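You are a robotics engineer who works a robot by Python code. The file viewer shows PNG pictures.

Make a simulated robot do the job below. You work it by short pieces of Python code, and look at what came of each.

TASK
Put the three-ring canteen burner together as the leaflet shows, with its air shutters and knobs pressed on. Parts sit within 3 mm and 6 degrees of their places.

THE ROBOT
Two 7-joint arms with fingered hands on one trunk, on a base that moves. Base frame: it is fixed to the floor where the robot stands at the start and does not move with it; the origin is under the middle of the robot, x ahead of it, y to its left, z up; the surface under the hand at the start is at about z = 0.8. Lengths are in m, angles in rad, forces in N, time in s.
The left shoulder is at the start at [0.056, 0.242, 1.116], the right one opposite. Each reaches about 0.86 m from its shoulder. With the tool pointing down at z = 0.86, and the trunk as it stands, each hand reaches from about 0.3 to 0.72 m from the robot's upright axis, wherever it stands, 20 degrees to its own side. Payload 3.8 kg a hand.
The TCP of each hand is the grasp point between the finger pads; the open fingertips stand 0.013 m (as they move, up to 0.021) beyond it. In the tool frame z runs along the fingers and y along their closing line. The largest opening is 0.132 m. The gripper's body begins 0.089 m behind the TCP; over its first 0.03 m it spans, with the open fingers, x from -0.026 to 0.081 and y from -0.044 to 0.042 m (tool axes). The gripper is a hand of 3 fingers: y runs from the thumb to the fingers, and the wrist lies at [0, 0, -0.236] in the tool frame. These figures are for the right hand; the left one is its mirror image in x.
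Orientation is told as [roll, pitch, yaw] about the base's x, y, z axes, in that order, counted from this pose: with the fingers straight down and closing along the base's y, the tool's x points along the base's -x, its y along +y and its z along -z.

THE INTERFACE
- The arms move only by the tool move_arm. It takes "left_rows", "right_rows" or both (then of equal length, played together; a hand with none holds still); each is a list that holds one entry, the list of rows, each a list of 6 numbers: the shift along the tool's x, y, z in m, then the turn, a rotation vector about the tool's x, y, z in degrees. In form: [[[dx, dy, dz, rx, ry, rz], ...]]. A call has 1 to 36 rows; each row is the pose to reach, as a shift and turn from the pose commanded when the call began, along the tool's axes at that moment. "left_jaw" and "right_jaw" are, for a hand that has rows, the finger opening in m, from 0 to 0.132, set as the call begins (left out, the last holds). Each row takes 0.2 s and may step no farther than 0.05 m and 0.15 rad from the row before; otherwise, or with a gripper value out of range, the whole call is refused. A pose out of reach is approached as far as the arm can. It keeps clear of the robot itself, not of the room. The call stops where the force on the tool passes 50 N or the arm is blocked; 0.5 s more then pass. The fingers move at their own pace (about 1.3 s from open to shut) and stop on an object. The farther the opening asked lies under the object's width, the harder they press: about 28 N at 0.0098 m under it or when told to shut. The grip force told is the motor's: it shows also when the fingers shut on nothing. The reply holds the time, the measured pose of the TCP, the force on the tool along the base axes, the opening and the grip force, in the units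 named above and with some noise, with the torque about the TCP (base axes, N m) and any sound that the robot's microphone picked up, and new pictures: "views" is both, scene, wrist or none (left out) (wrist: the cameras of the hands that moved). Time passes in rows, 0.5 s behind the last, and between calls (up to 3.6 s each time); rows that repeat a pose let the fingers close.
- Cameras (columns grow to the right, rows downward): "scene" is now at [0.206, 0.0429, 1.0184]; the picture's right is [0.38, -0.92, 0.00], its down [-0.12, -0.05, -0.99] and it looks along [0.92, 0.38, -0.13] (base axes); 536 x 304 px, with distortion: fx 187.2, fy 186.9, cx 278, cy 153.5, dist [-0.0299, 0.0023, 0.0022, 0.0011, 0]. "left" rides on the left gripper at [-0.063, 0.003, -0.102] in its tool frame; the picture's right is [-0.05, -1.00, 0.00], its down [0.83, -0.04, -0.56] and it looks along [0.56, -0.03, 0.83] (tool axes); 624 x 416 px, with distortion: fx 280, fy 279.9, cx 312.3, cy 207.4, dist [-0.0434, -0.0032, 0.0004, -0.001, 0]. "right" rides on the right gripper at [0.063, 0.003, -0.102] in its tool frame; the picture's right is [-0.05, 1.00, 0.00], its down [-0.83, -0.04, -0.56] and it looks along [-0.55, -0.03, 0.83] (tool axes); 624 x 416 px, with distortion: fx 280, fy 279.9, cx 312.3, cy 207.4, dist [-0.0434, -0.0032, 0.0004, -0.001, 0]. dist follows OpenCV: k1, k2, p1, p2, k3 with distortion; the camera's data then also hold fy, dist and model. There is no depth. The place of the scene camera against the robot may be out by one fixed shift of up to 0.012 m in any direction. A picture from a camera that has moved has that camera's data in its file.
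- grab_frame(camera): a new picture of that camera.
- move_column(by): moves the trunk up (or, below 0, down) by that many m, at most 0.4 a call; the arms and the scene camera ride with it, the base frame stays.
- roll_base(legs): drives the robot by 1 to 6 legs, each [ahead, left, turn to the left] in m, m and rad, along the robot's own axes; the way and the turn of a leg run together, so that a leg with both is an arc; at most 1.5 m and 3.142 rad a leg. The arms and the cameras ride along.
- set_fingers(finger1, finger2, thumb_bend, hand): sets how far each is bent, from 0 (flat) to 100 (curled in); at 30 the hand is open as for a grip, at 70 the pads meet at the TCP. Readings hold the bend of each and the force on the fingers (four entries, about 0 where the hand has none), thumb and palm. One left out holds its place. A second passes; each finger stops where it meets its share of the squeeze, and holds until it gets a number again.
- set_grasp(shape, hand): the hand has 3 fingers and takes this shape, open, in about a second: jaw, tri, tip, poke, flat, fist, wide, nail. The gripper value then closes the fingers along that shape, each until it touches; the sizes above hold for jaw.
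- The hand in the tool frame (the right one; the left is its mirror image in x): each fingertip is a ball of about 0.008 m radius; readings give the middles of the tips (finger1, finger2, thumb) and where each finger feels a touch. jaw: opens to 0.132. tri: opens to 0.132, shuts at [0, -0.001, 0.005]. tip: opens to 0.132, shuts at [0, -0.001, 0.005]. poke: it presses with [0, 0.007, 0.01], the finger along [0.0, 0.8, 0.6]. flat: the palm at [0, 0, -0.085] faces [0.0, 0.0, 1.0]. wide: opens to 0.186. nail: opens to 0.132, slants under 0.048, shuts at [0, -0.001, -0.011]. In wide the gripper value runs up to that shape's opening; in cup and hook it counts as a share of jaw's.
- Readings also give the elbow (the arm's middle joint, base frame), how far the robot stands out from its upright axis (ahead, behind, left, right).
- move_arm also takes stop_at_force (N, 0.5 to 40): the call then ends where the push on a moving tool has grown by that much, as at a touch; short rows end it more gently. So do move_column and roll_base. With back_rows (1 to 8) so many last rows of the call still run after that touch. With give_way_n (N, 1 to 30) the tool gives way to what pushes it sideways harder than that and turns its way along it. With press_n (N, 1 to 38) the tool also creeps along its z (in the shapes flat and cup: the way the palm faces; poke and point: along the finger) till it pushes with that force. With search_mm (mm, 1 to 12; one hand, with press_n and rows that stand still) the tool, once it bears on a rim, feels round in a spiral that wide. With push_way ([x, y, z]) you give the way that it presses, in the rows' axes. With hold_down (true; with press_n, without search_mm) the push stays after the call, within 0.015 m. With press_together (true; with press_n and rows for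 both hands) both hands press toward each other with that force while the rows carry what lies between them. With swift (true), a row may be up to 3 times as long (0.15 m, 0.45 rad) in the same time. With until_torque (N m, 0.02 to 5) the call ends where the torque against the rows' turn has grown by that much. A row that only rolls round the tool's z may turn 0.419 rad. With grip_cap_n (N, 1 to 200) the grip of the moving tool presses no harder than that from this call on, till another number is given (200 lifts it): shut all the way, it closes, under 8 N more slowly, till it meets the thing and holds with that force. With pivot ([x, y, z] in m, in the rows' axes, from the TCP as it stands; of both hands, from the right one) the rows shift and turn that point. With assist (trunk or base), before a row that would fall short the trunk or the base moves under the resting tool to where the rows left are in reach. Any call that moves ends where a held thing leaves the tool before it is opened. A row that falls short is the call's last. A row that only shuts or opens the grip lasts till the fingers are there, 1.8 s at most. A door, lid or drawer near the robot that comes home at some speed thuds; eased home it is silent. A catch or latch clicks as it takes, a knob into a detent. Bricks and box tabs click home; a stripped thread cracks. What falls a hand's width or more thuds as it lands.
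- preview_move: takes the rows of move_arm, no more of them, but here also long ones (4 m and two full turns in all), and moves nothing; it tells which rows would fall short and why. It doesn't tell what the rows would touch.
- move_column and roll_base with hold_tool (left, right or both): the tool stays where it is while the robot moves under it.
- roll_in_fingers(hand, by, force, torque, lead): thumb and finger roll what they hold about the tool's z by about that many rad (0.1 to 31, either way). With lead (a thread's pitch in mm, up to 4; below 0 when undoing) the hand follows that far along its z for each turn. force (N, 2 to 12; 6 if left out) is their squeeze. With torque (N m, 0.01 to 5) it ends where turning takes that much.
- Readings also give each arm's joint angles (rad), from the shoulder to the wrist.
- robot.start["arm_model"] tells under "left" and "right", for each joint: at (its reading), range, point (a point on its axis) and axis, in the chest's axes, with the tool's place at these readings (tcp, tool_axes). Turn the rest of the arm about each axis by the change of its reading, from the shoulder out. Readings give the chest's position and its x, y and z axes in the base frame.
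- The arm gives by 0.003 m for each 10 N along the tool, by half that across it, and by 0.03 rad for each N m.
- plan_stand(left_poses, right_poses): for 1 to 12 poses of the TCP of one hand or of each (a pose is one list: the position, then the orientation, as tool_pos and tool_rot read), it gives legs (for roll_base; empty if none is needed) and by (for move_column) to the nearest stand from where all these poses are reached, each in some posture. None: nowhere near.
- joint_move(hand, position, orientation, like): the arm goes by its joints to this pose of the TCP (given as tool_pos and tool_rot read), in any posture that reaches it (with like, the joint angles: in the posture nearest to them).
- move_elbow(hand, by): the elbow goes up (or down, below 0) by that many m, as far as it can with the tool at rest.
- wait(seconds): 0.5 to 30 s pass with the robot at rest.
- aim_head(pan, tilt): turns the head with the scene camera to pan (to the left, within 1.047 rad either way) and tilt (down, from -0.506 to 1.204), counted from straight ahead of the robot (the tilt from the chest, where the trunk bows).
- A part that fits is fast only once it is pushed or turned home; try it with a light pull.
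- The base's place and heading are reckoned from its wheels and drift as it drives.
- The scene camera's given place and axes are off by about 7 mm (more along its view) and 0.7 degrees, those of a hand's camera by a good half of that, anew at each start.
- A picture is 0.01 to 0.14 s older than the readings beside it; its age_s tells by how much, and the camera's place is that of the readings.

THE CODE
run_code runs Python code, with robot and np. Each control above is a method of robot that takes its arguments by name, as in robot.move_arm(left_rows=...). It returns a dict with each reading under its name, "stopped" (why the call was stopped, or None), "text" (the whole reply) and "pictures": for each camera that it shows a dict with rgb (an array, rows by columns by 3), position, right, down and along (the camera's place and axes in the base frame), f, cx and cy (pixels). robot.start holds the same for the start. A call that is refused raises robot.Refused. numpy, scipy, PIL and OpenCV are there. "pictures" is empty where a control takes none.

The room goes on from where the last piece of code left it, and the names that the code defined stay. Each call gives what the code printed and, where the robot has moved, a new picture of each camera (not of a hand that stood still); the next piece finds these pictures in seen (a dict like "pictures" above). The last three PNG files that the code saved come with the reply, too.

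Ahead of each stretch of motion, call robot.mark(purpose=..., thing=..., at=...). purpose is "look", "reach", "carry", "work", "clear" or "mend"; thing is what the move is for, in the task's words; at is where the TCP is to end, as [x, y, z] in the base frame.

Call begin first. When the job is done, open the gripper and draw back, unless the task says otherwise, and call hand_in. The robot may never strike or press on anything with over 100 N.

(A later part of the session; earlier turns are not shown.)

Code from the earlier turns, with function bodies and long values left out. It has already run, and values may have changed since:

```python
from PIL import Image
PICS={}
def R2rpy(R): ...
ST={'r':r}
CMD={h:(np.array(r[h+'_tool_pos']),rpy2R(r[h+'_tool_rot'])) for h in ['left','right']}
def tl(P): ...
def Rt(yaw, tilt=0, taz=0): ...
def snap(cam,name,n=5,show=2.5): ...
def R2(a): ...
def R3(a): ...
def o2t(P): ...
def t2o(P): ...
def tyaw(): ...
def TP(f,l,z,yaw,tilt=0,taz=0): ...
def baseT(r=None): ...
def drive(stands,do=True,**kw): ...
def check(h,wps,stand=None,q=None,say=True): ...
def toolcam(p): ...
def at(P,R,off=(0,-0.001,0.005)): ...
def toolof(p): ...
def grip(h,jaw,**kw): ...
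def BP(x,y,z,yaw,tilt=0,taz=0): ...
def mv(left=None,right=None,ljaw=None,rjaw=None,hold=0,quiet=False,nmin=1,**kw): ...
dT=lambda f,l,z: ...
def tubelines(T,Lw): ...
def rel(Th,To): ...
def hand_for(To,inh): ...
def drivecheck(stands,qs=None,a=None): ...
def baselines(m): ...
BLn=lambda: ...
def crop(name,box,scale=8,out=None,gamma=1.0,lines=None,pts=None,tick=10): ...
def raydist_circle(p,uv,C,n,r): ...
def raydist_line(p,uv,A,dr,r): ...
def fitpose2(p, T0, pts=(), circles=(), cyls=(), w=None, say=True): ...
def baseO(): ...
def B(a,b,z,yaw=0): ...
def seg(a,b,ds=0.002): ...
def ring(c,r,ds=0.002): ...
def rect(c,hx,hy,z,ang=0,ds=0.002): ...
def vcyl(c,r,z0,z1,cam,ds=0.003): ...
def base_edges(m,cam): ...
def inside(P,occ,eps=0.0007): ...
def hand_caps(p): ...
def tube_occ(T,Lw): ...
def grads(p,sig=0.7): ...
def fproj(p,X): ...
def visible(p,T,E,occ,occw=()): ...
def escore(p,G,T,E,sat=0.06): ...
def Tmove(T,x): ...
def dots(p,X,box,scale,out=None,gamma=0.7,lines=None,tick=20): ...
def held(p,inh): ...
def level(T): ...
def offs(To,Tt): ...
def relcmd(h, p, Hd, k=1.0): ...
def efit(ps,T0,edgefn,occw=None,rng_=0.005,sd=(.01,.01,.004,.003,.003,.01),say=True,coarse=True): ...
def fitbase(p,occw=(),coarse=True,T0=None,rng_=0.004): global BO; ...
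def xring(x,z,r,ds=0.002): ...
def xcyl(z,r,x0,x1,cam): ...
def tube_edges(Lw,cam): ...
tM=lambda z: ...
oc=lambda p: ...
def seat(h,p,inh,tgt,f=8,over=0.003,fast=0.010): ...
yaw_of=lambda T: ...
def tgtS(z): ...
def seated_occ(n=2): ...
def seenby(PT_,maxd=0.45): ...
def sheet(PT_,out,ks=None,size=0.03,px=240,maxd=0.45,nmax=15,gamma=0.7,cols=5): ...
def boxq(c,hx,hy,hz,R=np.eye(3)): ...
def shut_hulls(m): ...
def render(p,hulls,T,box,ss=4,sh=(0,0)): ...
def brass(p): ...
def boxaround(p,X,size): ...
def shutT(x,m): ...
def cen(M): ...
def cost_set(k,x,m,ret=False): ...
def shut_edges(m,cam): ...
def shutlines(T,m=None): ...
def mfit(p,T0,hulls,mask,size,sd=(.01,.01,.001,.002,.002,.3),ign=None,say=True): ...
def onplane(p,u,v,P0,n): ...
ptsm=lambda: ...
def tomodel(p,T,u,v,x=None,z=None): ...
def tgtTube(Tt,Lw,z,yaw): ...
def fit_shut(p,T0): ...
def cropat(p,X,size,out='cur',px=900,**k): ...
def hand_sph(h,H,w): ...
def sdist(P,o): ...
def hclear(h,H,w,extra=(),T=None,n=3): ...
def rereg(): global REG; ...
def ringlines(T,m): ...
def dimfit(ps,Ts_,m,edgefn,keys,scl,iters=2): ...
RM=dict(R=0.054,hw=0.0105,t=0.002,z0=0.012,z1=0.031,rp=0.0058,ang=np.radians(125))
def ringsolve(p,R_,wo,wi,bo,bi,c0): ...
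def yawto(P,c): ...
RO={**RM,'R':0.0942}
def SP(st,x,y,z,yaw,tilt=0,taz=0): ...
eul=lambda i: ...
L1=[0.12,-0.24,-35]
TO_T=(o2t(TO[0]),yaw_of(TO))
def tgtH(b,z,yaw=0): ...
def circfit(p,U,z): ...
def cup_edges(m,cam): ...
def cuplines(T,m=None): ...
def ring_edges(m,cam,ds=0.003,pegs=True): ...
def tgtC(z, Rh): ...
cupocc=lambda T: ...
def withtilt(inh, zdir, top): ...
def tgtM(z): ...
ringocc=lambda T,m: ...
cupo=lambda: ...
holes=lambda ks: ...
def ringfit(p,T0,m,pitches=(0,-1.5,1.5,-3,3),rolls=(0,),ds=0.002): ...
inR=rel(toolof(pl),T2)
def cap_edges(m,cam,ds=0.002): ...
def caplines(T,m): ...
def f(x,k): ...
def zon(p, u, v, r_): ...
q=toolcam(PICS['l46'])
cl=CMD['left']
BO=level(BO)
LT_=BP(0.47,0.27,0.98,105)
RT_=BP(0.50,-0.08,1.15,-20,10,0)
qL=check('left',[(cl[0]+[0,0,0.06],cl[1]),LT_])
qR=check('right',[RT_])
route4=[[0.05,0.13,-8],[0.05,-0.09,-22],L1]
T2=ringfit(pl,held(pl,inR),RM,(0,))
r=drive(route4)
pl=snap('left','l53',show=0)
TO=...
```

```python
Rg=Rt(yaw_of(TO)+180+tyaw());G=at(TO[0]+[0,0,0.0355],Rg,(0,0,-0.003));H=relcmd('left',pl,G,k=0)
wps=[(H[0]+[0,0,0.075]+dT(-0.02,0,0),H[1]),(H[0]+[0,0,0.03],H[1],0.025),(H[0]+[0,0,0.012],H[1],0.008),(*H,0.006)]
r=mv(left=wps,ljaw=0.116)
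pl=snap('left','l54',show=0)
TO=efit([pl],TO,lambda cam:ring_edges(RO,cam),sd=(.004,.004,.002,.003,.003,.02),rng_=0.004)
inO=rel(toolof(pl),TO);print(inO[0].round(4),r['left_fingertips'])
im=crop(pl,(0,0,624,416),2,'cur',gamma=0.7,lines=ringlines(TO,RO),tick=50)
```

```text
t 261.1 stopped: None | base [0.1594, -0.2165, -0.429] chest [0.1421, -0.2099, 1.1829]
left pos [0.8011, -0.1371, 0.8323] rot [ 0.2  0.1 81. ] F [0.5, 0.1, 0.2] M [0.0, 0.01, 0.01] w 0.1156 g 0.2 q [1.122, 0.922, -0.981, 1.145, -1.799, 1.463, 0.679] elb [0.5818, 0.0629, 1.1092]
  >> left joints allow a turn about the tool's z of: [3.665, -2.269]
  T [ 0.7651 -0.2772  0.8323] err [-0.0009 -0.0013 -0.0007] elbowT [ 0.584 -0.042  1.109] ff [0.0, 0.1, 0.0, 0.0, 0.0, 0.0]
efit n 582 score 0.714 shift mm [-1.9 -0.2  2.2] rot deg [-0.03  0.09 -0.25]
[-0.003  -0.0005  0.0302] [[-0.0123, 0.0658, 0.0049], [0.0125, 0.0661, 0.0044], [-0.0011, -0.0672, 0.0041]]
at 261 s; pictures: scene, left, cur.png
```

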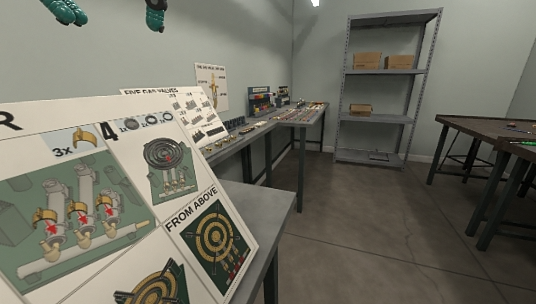

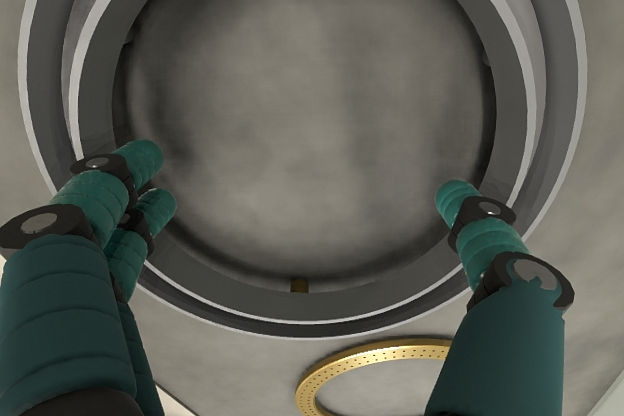

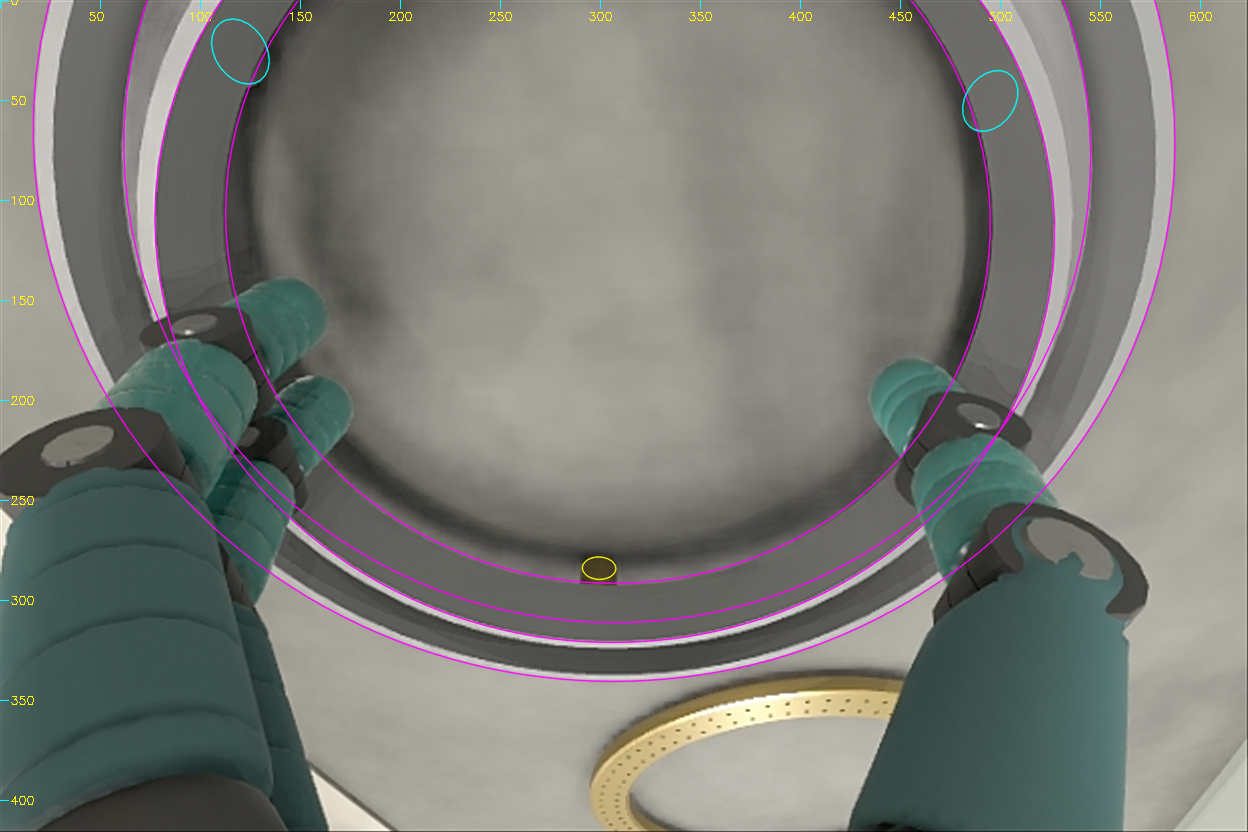

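```python
cl=CMD['left'];tp,tR=toolof(pl)
H=(cl[0]+tR@[-0.003,-0.0002,-0.0012],cl[1])
r=mv(left=[(*H,0.004)],ljaw=0.144,grip_cap_n=15,hold=3)
print(r['left_fingertips'],r['left_bend'])
```

```text
t 262.4 stopped: None | base [0.1594, -0.2165, -0.429] chest [0.1423, -0.21, 1.1829]
left pos [0.8031, -0.1336, 0.8324] rot [ 0.1  0.1 81.1] F [-0.6, 0.2, -1.1] M [-0.01, -0.14, 0.0] w 0.1275 g 0.0 q [1.122, 0.929, -0.979, 1.141, -1.798, 1.463, 0.672] elb [0.5818, 0.0634, 1.1087]
  >> left_mean force: [-0.14, 0.15, -0.56]
  >> left_touch: [[-0.0159, 0.0835, 0.0003], [0.0165, 0.0829, 0.0024], [0.0014, -0.0844, 0.0022]]
  >> right_mean force: [-0.07, 0.22, 0.07]
  >> left joints allow a turn about the tool's z of: [3.665, -2.269]
  T [ 0.7677 -0.2741  0.8324] err [ 0.0004 -0.0007 -0.0018] elbowT [ 0.584 -0.041  1.109] ff [4.9, 4.7, 0.0, 0.0, 9.4, 0.1]
[[-0.0111, 0.0756, 0.0043], [0.0119, 0.0748, 0.0047], [-0.0006, -0.0752, 0.0021]] [29.0, 29.0, 32.0]
at 263 s; pictures: scene, left
```

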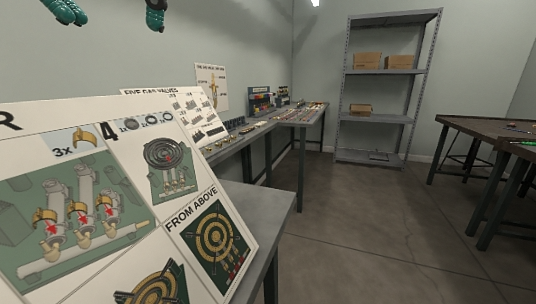

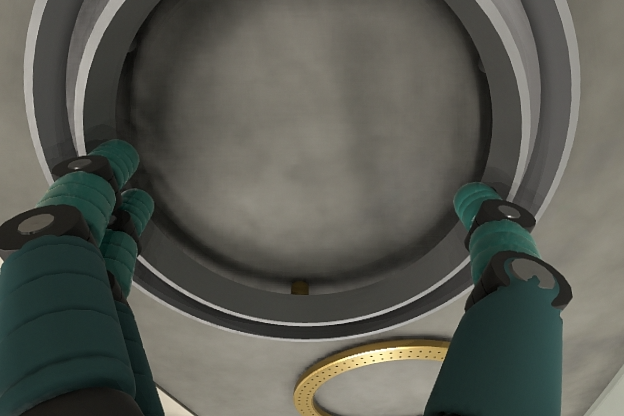

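```python
cl=CMD['left']
def tgtO(z): return B(0.0002,0,0.0385+z,-152.1)
robot.mark(purpose='carry',thing='outer ring body',at=list(map(float,B(0,0,0.071)[0])))
pl0=snap('left','l55',show=0);TO=ringfit(pl0,TO,RO,(0,),ds=0.003);inO=rel(toolof(pl0),TO)
r=mv(left=[(cl[0]+[0,0,0.008],cl[1],0.004),(cl[0]+[0,0,0.028],cl[1],0.012)],ljaw=0.148,hold=2)
print(r['left_fingertips'],r['left_bend'])
pl=snap('left','l56',show=0);T2=ringfit(pl,held(pl,inO),RO,(0,-2,2),ds=0.003);inO=rel(toolof(pl),T2)
im=crop(pl,(0,0,624,416),2,'cur',gamma=0.7,lines=ringlines(T2,RO),tick=50)
```

```text
ringfit 0.658 [-0.0001  0.0048  0.0309] tilt [ 0.7 -1.4]
t 267.4 stopped: None | base [0.1594, -0.2165, -0.429] chest [0.1424, -0.2099, 1.1829]
left pos [0.804, -0.1352, 0.861] rot [ 0.2  0.1 81. ] F [-0.8, -0.8, -3.1] M [-0.01, -0.05, 0.02] w 0.1387 g 0.0 q [1.154, 0.958, -0.967, 1.178, -1.777, 1.51, 0.686] elb [0.5823, 0.0713, 1.1218]
  >> left_mean force: [0.21, 0.1, -2.96]
  >> left_touch: [[-0.016, 0.0895, -0.0024], [0.0161, 0.0893, -0.0023], [0.0015, -0.0778, 0.001]]
  >> right_mean force: [-0.21, 0.0, 0.15]
  >> left joints allow a turn about the tool's z of: [3.665, -2.269]
  T [ 0.7683 -0.2758  0.861 ] err [ 0.0013 -0.0023 -0.0012] elbowT [ 0.586 -0.034  1.122] ff [5.8, 8.3, 0.0, 0.0, 13.5, 0.0]
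[[-0.0116, 0.0812, 0.0004], [0.0115, 0.0819, 0.0006], [0.0002, -0.0693, 0.0039]] [23.0, 23.0, 31.0]
ringfit 0.660 [0.0002 0.0043 0.0307] tilt [ 0.2 -0.9]
at 269 s; pictures: scene, left, cur.png
```

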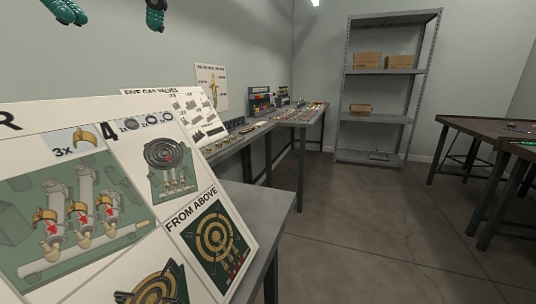

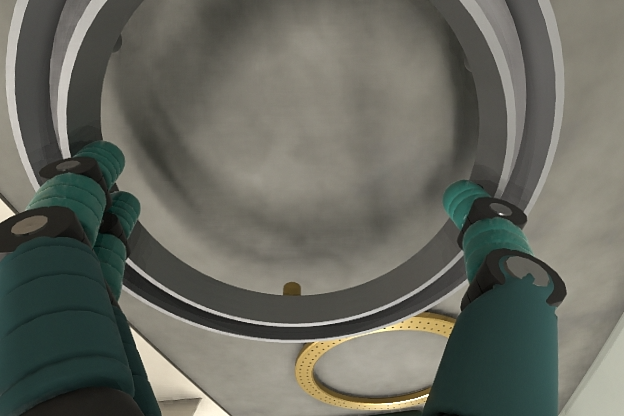

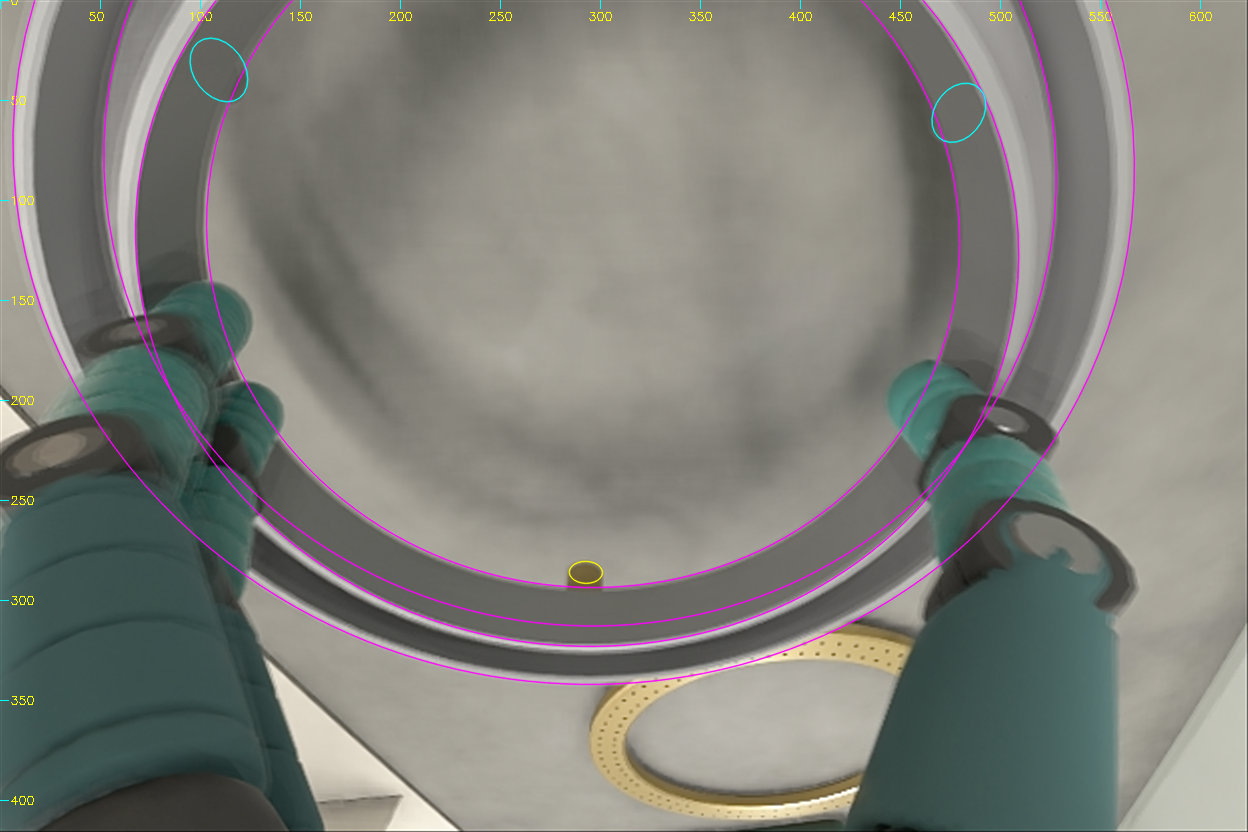

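```python
fr=[]
for i in range(8):
    q=robot.grab_frame(camera='left');a=q['pictures']['left']['rgb'].astype(float).mean(2)
    row=a[100:104].mean(0);u=500+int(np.argmax(np.diff(row[500:560])*-1))
    fr.append(q['pictures']['left']['rgb']);print(q.get('time_s'),u,q.get('left_fingertips'),q.get('left_finger forces'),q.get('left_width'),q.get('left_bend'))
Image.fromarray(np.vstack([f_[130:230] for f_ in fr])).save('cur.png')
```

```text
None 523 None None None None
None 525 None None None None
None 526 None None None None
None 526 None None None None
None 526 None None None None
None 524 None None None None
None 522 None None None None
None 524 None None None None
at 273 s; pictures: cur.png
```

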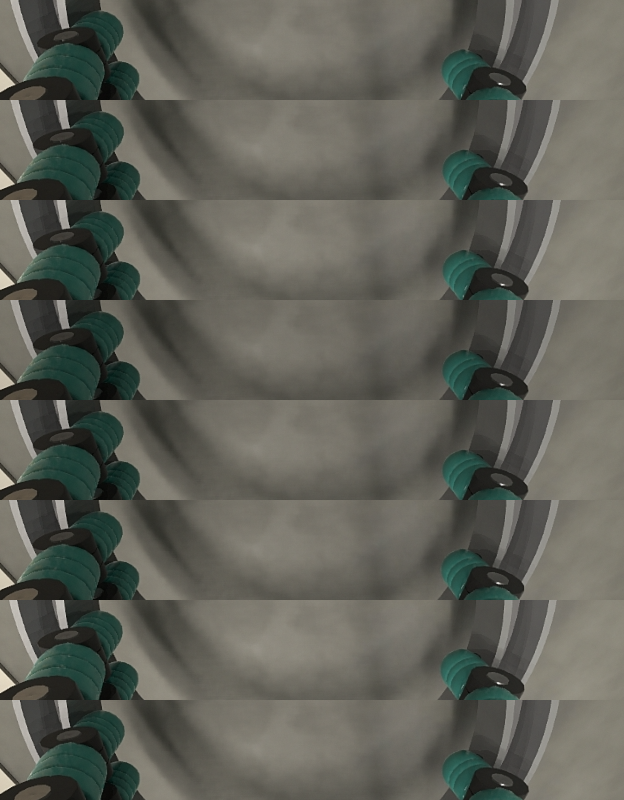

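```python
for i in range(5):
    r=robot.wait(seconds=0.5);ST['r']=r;print(r['time_s'],r['left_finger forces'],r['left_width'],[t[1:] for t in r['left_fingertips']],r['left_bend'],[t[2] if t!='-' else t for t in r['left_touch']] if not isinstance(r['left_touch'],str) else r['left_touch'])
pl=snap('left','l57',show=0,n=1);T2=ringfit(pl,held(pl,inO),RO,(0,),ds=0.003)
```

```text
275.3 [11.3, 18.1, 0.1, 0.0, 27.9, 0.0] 0.1373 [[0.0815, 0.001], [0.0819, 0.0006], [-0.0694, 0.0039]] [23.0, 23.0, 31.0] [-0.0018, 0.0021, 0.0]
276.0 [14.9, 16.8, 0.0, 0.0, 30.9, 0.0] 0.146 [[0.0796, 0.0014], [0.0803, 0.0002], [-0.0709, 0.0038]] [24.0, 25.0, 31.0] [-0.0007, -0.0022, -0.0005]
276.5 [13.7, 21.5, 0.0, 0.0, 34.1, 0.0] 0.1367 [[0.0804, 0.0024], [0.0803, 0.0002], [-0.0714, 0.0026]] [25.0, 25.0, 32.0] [-0.0001, -0.001, -0.0019]
277.2 [15.1, 22.9, 0.1, 0.1, 34.7, 0.0] 0.1328 [[0.0797, 0.0003], [0.0794, 0.0041], [-0.0714, 0.0026]] [25.0, 24.0, 32.0] [-0.0006, 0.0093, 0.0002]
277.8 [20.8, 8.0, 0.0, 0.1, 28.3, 0.0] 0.1324 [[0.0786, 0.0019], [0.078, 0.0041], [-0.0732, 0.0034]] [26.0, 26.0, 32.0] [0.0005, 0.0091, 0.001]
ringfit 0.333 [0.0031 0.0052 0.0235] tilt [ 7.  -4.3]
at 278 s; pictures: scene, left
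```

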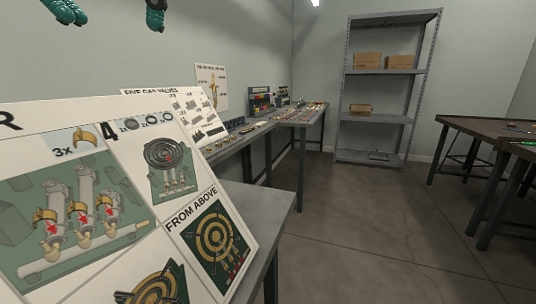

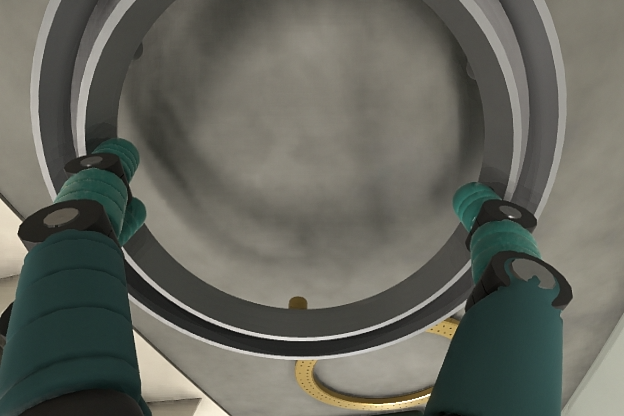

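```python
cl=CMD['left']
robot.mark(purpose='mend',thing='outer ring body',at=list(map(float,cl[0]-[0,0,0.026])))
r=mv(left=[(cl[0]-[0,0,0.026],cl[1],0.012)])
print(r['left_fingertips'],r['left_bend'])
r=mv(left=[CMD['left']],ljaw=0.118,hold=1)
print(r['left_fingertips'],r['left_bend'])
pl=snap('left','l58',show=0)
TO=efit([pl],TO,lambda cam:ring_edges(RO,cam),sd=(.006,.006,.002,.003,.003,.03),rng_=0.008)
inO=rel(toolof(pl),TO);print(inO[0].round(4),o2t(TO[0]),yaw_of(TO))
im=crop(pl,(0,0,624,416),2,'cur',gamma=0.7,lines=ringlines(TO,RO),tick=50)
```

```text
t 279.9 stopped: None | base [0.1594, -0.2165, -0.429] chest [0.1424, -0.2099, 1.1829]
left pos [0.8044, -0.1362, 0.8343] rot [ 0.2  0.1 81. ] F [-0.8, -0.2, -3.1] M [0.01, 0.01, 0.02] w 0.1326 g 0.0 q [1.127, 0.925, -0.981, 1.138, -1.794, 1.466, 0.672] elb [0.5842, 0.0622, 1.1084]
  >> left_touch: [[-0.0158, 0.086, 0.009], [0.0164, 0.0849, 0.0001], [-0.0001, -0.0823, 0.0021]]
  >> left joints allow a turn about the tool's z of: [3.665, -2.269]
  T [ 0.7685 -0.2769  0.8343] err [ 0.0017 -0.0033 -0.0019] elbowT [ 0.587 -0.043  1.108] ff [13.6, 16.0, 0.1, 0.0, 27.6, 0.0]
[[-0.0122, 0.0778, 0.0052], [0.0119, 0.0784, 0.0036], [0.0001, -0.0732, 0.0034]] [25.0, 26.0, 31.0]
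t 281.0 stopped: None | base [0.1594, -0.2165, -0.429] chest [0.1422, -0.2099, 1.1829]
left pos [0.8038, -0.1368, 0.8354] rot [ 0.2  0.1 81. ] F [0.6, -0.1, 0.0] M [0.05, 0.0, -0.02] w 0.1199 g 2.1 q [1.129, 0.927, -0.981, 1.138, -1.794, 1.466, 0.67] elb [0.5834, 0.0631, 1.1121]
  >> left_mean force: [-0.13, 0.03, 0.21]
  >> right_mean force: [0.16, -0.16, 0.01]
  >> left joints allow a turn about the tool's z of: [3.665, -2.269]
  T [ 0.7678 -0.2773  0.8354] err [ 0.0011 -0.0039 -0.0008] elbowT [ 0.586 -0.042  1.112] ff [0.1, 0.1, 0.1, 0.1, 0.0, 0.1]
[[-0.0119, 0.0642, 0.0057], [0.0122, 0.065, 0.007], [-0.0008, -0.0664, 0.0062]] [36.0, 35.0, 34.0]
efit n 587 score 0.692 shift mm [ 1.1  6.2 -0.6] rot deg [ 0.71 -0.48  0.27]
[ 0.0008 -0.0004  0.0335] [ 0.76822231 -0.27629544  0.80225348] -108.61060917014184
at 281 s; pictures: scene, left, cur.png
```

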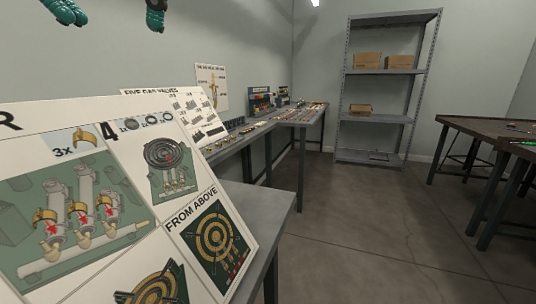

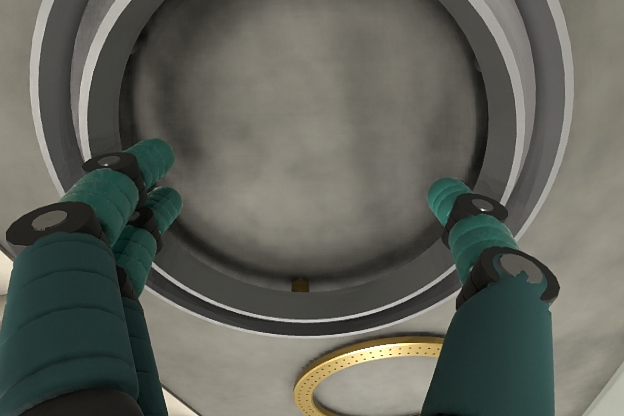

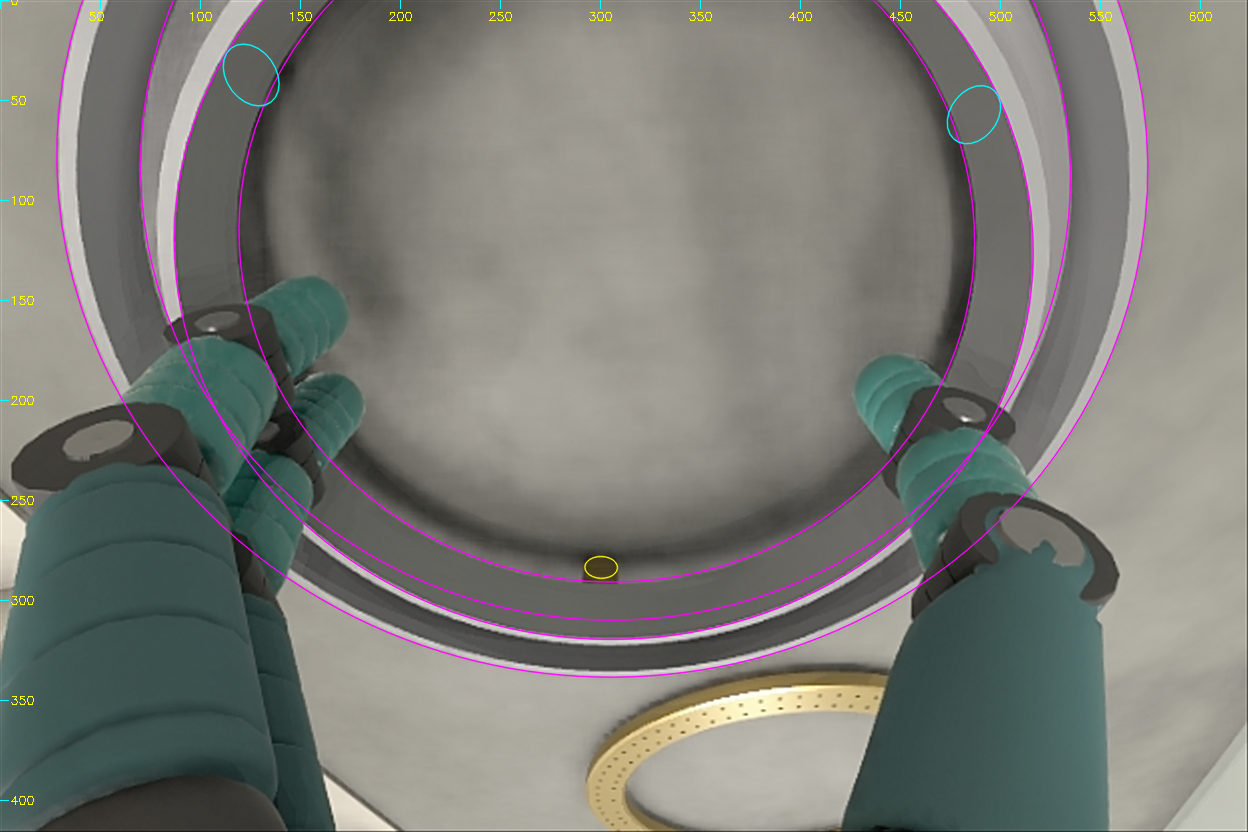

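```python
cl=CMD['left'];tp,tR=toolof(pl)
robot.mark(purpose='mend',thing='outer ring body',at=list(map(float,tp)))
H=(cl[0]+tR@[0.0003,-0.002,0.001],cl[1])
def rd_(r,h='left'): 
    t=r.get(h+'_touch');print(r['time_s'],r[h+'_finger forces'][:2],r[h+'_finger forces'][4],'w',r[h+'_width'],'g',r[h+'_grip_force'],[x[1:] for x in r[h+'_fingertips']],r[h+'_bend'],'touch z',[(x[2] if not isinstance(x,str) and x is not None else None) for x in t] if isinstance(t,list) else t,'F',r.get(h+'_mean force'))
r=mv(left=[(*H,0.004)],ljaw=0.141,grip_cap_n=200,hold=2,quiet=True);rd_(r)
for i in range(5):
    r=robot.wait(seconds=0.7);ST['r']=r;rd_(r)
```

```text
282.1 [3.1, 1.8] 5.3 w 0.1333 g 0.0 [[0.0743, 0.0037], [0.0752, 0.0035], [-0.0761, 0.0034]] [29.0, 29.0, 31.0] touch z [0.0022, 0.0016, 0.0035] F [-0.5, 0.12, 0.09]
283.0 [3.9, 3.6] 6.1 w 0.1328 g 0.0 [[0.0773, 0.0022], [0.0767, 0.0034], [-0.0737, 0.0033]] [28.0, 27.0, 32.0] touch z [0.0003, 0.0011, 0.0022] F [0.14, 0.23, 0.03]
283.8 [3.5, 2.5] 4.5 w 0.134 g 0.0 [[0.0788, 0.0026], [0.0778, 0.003], [-0.0714, 0.0041]] [25.0, 25.0, 31.0] touch z [0.001, 0.0027, 0.0039] F [0.97, -0.41, 0.55]
284.7 [3.3, 2.6] 4.9 w 0.1356 g 0.1 [[0.0792, 0.0021], [0.0803, 0.0016], [-0.0714, 0.0041]] [25.0, 25.0, 31.0] touch z [-0.0006, -0.0009, 0.0039] F [1.06, -0.64, 0.24]
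285.4 [2.9, 1.9] 4.8 w 0.1346 g 0.0 [[0.0792, 0.0021], [0.0788, 0.0021], [-0.0714, 0.0041]] [26.0, 25.0, 31.0] touch z [0.0006, 0.0033, 0.0035] F [-0.06, -0.23, -0.34]
286.2 [2.5, 0.5] 3.6 w 0.1346 g 0.1 [[0.0797, 0.0025], [0.0788, 0.0021], [-0.0714, 0.0041]] [26.0, 26.0, 31.0] touch z [0.0029, -0.0009, 0.0041] F [-0.51, -0.12, -0.58]
at 286 s; pictures: scene, left
```

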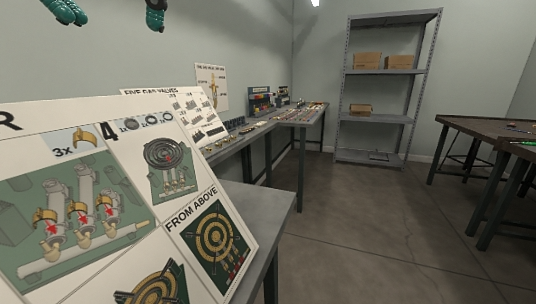

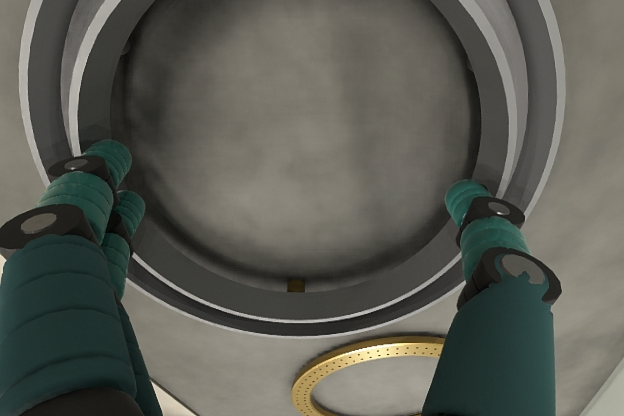

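```python
def pinchpose(T,m,beta,tilt,depth):
    # beta: azimuth of the grip in the ring's frame; thumb inside, fingers outside and lower
    a=np.radians(beta);e=T[1]@[np.cos(a),np.sin(a),0];az=np.degrees(np.arctan2(e[1],e[0]))
    R_=Rt(az-90,tilt,az+180);return at(T[0]+e*(m['R']-0.0003)+[0,0,m['z1']-depth],R_,(0,-0.0005,0.0045))
pl=snap('left','l59',show=0,n=1)
TO=ringfit(pl,TO,RO,(0,),ds=0.003);TO=level(TO);print(o2t(TO[0]),yaw_of(TO))
G=pinchpose(TO,RO,-105,20,0.010);print(o2t(G[0]),np.degrees(R2rpy(G[1])),'y axis',G[1][:,1].round(2))
cl=CMD['left']
q_=check('left',[(cl[0]+[0,0,0.04],cl[1]),(G[0]+[0,0,0.045],G[1]),G])
Gp=pinchpose(tgtO(0),RO,-105,20,0.010)
mid=[('ann',np.zeros(2),0.0439,0.0641,0.053,0.074),('cyl',np.zeros(2),0.025,0.05,0.074)]
print(o2t(Gp[0]),hclear('left',Gp,0.0195,mid),hclear('left',Gp,0.025,mid))
qT=check('left',[(G[0]+[0,0,0.14],G[1])],q=q_)
P_=o2t(G[0]);b=baseT();print('body',R2(np.radians(-b[2]))@(P_[:2]-b[:2]))
W4=[0.089,0.24,0.7]
for tr in ((0.50,0.30),(0.46,0.25),(0.48,0.2)):
    Hc=(BP(tr[0],tr[1],0.965,0)[0],G[1]);Hc=(Hc[0],R3(np.radians(-20))@G[1])
    print(tr,o2t(Hc[0]).round(3),'ring centre',o2t(Hc[0]+Hc[1]@rel(G,TO)[0]).round(3))
```

```text
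ringfit 0.719 [0.0008 0.0023 0.0336] tilt [ 0.1 -0. ]
[ 0.76607527 -0.27698804  0.80293229] -108.61574083726236
[ 0.68620527 -0.2238909   0.8324899 ] [-20.          0.         66.4886543] y axis [-0.86  0.37 -0.34]
left err max 0.0000/0.000 end 0.0000 q [ 0.78  1.32 -0.94  1.97 -2.12  1.12  0.93] elbowT [0.547 0.102 1.128] {'leaflet': (0.067, 'wrist')}
[0.55331706 0.44456486 0.88584035] [(3.2, 'th0', 'ann', [0.0, 0.0]), (12.2, 'f-0', 'cyl', [0.011, 0.094]), (34.8, 'f+0', 'box', [-0.095, 0.095])] [(1.1, 'th0', 'ann', [0.0, 0.0]), (13.5, 'f-0', 'cyl', [0.011, 0.094]), (35.1, 'f+0', 'box', [-0.095, 0.095])]
left err max 0.0000/0.000 end 0.0000 q [ 0.98  1.48 -0.8   2.07 -1.81  1.33  0.88] elbowT [0.548 0.111 1.197] {'leaflet': (0.067, 'wrist')}
body [0.45535807 0.33805256]
(0.5, 0.3) [ 0.701 -0.281  0.965] ring centre [ 0.758 -0.358  0.935]
(0.46, 0.25) [ 0.64  -0.299  0.965] ring centre [ 0.697 -0.376  0.935]
(0.48, 0.2) [ 0.628 -0.351  0.965] ring centre [ 0.685 -0.429  0.935]
at 287 s; pictures: none, as the robot has not moved
```

```python
cl=CMD['left'];H=relcmd('left',pl,G,k=0)
robot.mark(purpose='reach',thing='outer ring body',at=list(map(float,G[0])))
r=mv(left=[(cl[0]+[0,0,0.001],cl[1],0.002),(cl[0]+[0,0,0.04],cl[1],0.03),(H[0]+[0,0,0.048],H[1]),(H[0]+[0,0,0.03],H[1],0.008)],ljaw=0.036)
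print(r['left_fingertips'])
pl=snap('left','l60',show=0)
TO=efit([pl],TO,lambda cam:ring_edges(RO,cam),sd=(.004,.004,.002,.003,.003,.02),rng_=0.005)
print(o2t(TO[0]),yaw_of(TO))
im=crop(pl,(0,0,624,416),2,'cur',gamma=0.7,lines=ringlines(TO,RO),tick=50)
```

```text
t 289.7 stopped: None | base [0.1594, -0.2165, -0.429] chest [0.1422, -0.21, 1.1829]
left pos [0.714, -0.1008, 0.8617] rot [-19.9   0.3  66.8] F [-0.1, 0.5, 0.6] M [0.0, 0.03, 0.01] w 0.0369 g 0.0 q [0.819, 1.358, -0.904, 2.0, -2.049, 1.169, 0.923] elb [0.5227, 0.2004, 1.1414]
  >> left joints allow a turn about the tool's z of: [4.014, -2.967]
  T [ 0.6857 -0.2261  0.8617] err [-0.0001 -0.0023 -0.0008] elbowT [0.55  0.104 1.141] ff [0.1, 0.1, 0.0, 0.0, 0.0, 0.0]
[[-0.0131, 0.0255, 0.0049], [0.0127, 0.0248, 0.0048], [-0.0001, -0.0277, 0.004]]
efit n 639 score 0.722 shift mm [-0.5  0.  -1.3] rot deg [-0.04  0.08 -0.3 ]
[ 0.76626738 -0.27647715  0.8016182 ] -108.91186699881379
at 290 s; pictures: scene, left, cur.png
```

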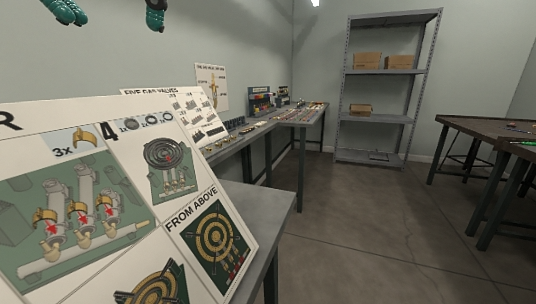

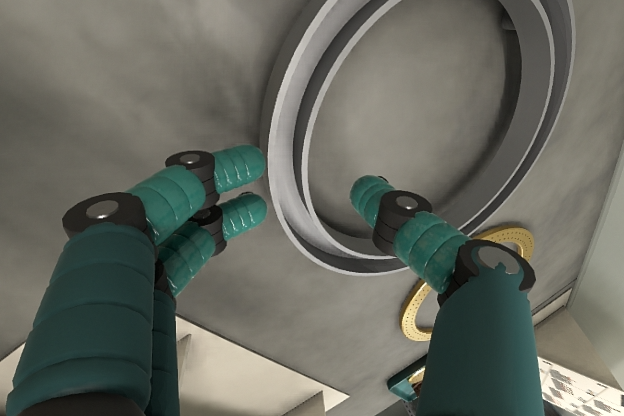

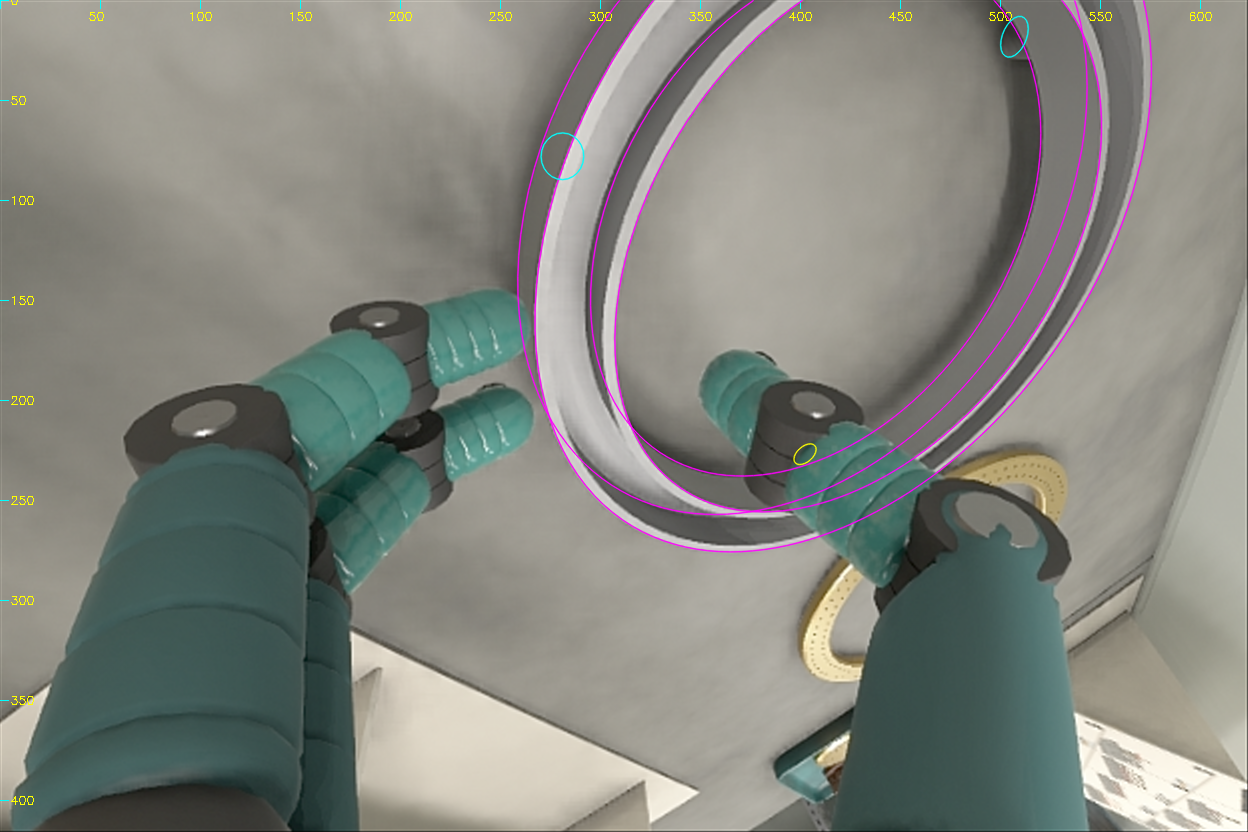

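```python
TO=level(TO);G=pinchpose(TO,RO,-105,20,0.0102);H=relcmd('left',pl,G)
r=mv(left=[(H[0]+[0,0,0.012],H[1],0.008),(*H,0.005)],quiet=True);print(r['left_wrist_force'],r['left_finger forces'])
pl=snap('left','l61',show=0);TO=efit([pl],TO,lambda cam:ring_edges(RO,cam),sd=(.003,.003,.002,.003,.003,.02),coarse=False)
inO=rel(toolof(pl),TO)
def tipsin(i,h='left'):
    P_=(np.array(ST['r'][h+'_fingertips'])-i[0])@i[1];return np.c_[np.hypot(P_[:,0],P_[:,1]),P_[:,2]].round(4).tolist()
print(tipsin(inO),(rel(toolof(pl),pinchpose(level(TO),RO,-105,20,0.0102))[0]*1000).round(1))
r=grip('left',0.0,grip_cap_n=23);print(tipsin(inO))
cl=CMD['left']
robot.mark(purpose='carry',thing='outer ring body',at=list(map(float,Gp[0])))
r=mv(left=[(cl[0]+[0,0,0.008],cl[1],0.004),(cl[0]+[0,0,0.028],cl[1],0.012)],hold=2);rd_(r)
pl=snap('left','l62',show=0,n=2);T2=ringfit(pl,held(pl,inO),RO,(0,),rolls=(0,-2,2,-4,4,-6,6),ds=0.003);inO=rel(toolof(pl),T2);print(tipsin(inO),'world tilt',np.degrees(T2[1][:2,2]).round(1),o2t(T2[0]))
im=crop(pl,(0,0,624,416),2,'cur',gamma=0.7,lines=ringlines(T2,RO),tick=50)
```

```text
[0.7, 0.4, 0.1] [0.0, 0.1, 0.0, 0.0, 0.1, 0.0]
efit n 650 score 0.709 shift mm [ 0.2  0.7 -0.3] rot deg [ 0.07  0.12 -0.08]
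[[0.12, 0.0154], [0.1197, 0.0161], [0.0694, 0.0351]] [-0.2 -0.8  0.2]
t 292.7 stopped: None | base [0.1594, -0.2165, -0.429] chest [0.1423, -0.21, 1.1829]
left pos [0.7134, -0.0953, 0.8303] rot [-20.1  -0.1  66.2] F [-0.3, 0.0, -0.5] M [0.03, 0.07, 0.0] w 0.0184 g 22.5 q [0.77, 1.321, -0.93, 1.969, -2.124, 1.121, 0.922] elb [0.5193, 0.1987, 1.1274]
  >> left_mean force: [-0.17, 0.13, 0.15]
  >> left_touch: [[-0.011, 0.0093, 0.0071], [0.0095, 0.0095, 0.0068], [-0.0007, -0.0125, 0.0003]]
  >> right_mean force: [-0.01, 0.04, -0.13]
  >> left joints allow a turn about the tool's z of: [4.189, -2.967]
  tips [[-0.0115, 0.0139, 0.005], [0.012, 0.0149, 0.0047], [-0.0002, -0.0189, 0.0038]] ff [4.6, 5.1, 0.1, 0.1, 9.6, 0.0] bend [67.0, 66.0, 64.0]
[[0.1087, 0.0199], [0.1098, 0.0198], [0.0777, 0.0323]]
t 294.5 stopped: None | base [0.1594, -0.2165, -0.429] chest [0.1424, -0.2099, 1.1829]
left pos [0.7148, -0.0989, 0.8577] rot [-19.9  -0.2  66.2] F [-0.1, -0.3, -3.4] M [0.13, 0.29, 0.0] w 0.0182 g 23.0 q [0.805, 1.351, -0.901, 1.998, -2.065, 1.168, 0.913] elb [0.5233, 0.1986, 1.1406]
  >> left_mean force: [0.78, 0.2, -3.11]
  >> left_touch: [[-0.0109, 0.009, 0.0062], [0.0099, 0.0088, 0.0056], [-0.0004, -0.0126, 0.001]]
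  >> right_mean force: [-0.38, 0.18, -0.02]
  >> left joints allow a turn about the tool's z of: [4.014, -2.967]
  T [ 0.6868 -0.2244  0.8577] err [ 0.0005 -0.0031 -0.001 ] elbowT [0.55  0.102 1.141] ff [10.3, 10.9, 0.0, 0.0, 21.4, 0.0]
294.5 [10.3, 10.9] 21.4 w 0.0182 g 23.0 [[0.0139, 0.005], [0.0149, 0.0047], [-0.0185, 0.0035]] [67.0, 66.0, 64.0] touch z [0.0062, 0.0056, 0.001] F [0.78, 0.2, -3.11]
ringfit 0.690 [-0.0004 -0.0797  0.0623] tilt [  0.2 -21.2]
[[0.1087, 0.0186], [0.1099, 0.0186], [0.0786, 0.032]] world tilt [ 1.6 -1.1] [ 0.76623478 -0.27661354  0.8247025 ]
at 295 s; pictures: scene, left, cur.png
```

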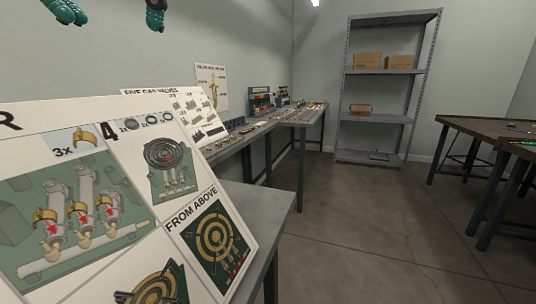

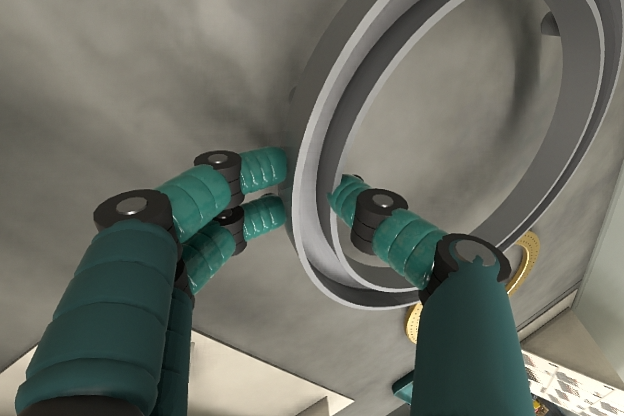

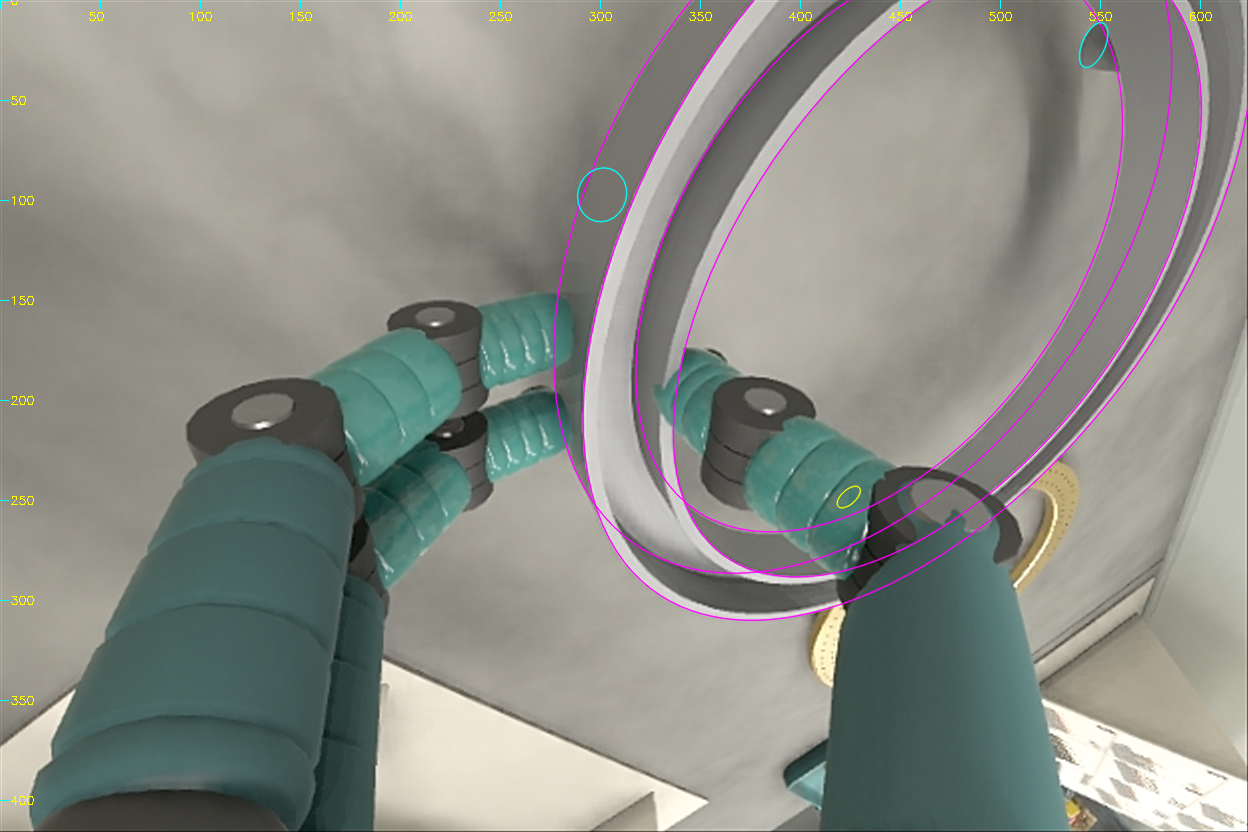

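```python
cl=CMD['left'];i0=inO
r=mv(left=[(cl[0]+[0,0,0.115]+dT(0.0,0.02,0),cl[1],0.035)]);rd_(r)
pl=snap('left','l63',show=0,n=2);T2=ringfit(pl,held(pl,inO),RO,(0,),rolls=(0,-1.5,1.5),ds=0.003);inO=rel(toolof(pl),T2);print(tipsin(inO),o2t(T2[0]))
BO=level(baseO());Hs=hand_for(tgtO(0),inO)
P1=[0.05,-0.02,-5];route5=[[0.06,-0.13,-15],P1]
qL=ST['r']['left_joint angles'];qR=ST['r']['right_joint angles']
drive(route5,do=False);drivecheck(route5,{'left':qL,'right':qR})
check('left',[(Hs[0]+[0,0,0.075],Hs[1]),Hs],stand=P1,q=qL)
Tb_=o2t(CMD['left'][0]);b=baseT();pb=R2(np.radians(-b[2]))@(Tb_[:2]-b[:2]);print('hand at P1',R2(np.radians(P1[2]))@pb+P1[:2])
```

```text
t 295.9 stopped: None | base [0.1594, -0.2165, -0.429] chest [0.1424, -0.2099, 1.1829]
left pos [0.7109, -0.0761, 0.9742] rot [-20.2  -0.3  66.1] F [-0.1, 0.3, -3.1] M [0.1, 0.25, -0.05] w 0.0182 g 23.4 q [0.909, 1.555, -0.75, 2.094, -1.78, 1.288, 0.836] elb [0.5056, 0.2251, 1.2091]
  >> left_touch: [[-0.0114, 0.0087, 0.006], [0.0097, 0.0103, 0.0052], [0.0005, -0.0126, 0.0009]]
  >> left joints allow a turn about the tool's z of: [3.84, -2.094]
  T [ 0.687  -0.2013  0.9742] err [ 0.0001 -0.      0.0005] elbowT [0.538 0.131 1.209] ff [10.2, 11.1, 0.0, 0.1, 21.3, 0.1]
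295.9 [10.2, 11.1] 21.3 w 0.0182 g 23.4 [[0.0138, 0.004], [0.0138, 0.004], [-0.0185, 0.0035]] [67.0, 67.0, 64.0] touch z [0.006, 0.0052, 0.0009] F None
ringfit 0.692 [-0.0001 -0.0794  0.063 ] tilt [  0.1 -21.5]
[[0.1092, 0.0196], [0.1092, 0.0196], [0.0788, 0.0322]] [ 0.76678668 -0.25415747  0.94246414]
leg [-0.102  0.078  0.344] min clearance table, mailer [0.112 0.071]
leg [-0.029  0.107  0.175] min clearance table, mailer [0.186 0.042]
arms on the drive: {('left', 'leaflet'): (0.103, 'hand'), ('right', 'leaflet'): (0.07, 'tips')}
left err max 0.0000/0.000 end 0.0000 q [ 0.76  1.39 -0.72  1.15 -1.23  1.35 -1.43] elbowT [0.241 0.5   1.148] {}
hand at P1 [0.52243196 0.29705696]
at 296 s; pictures: scene, left
```

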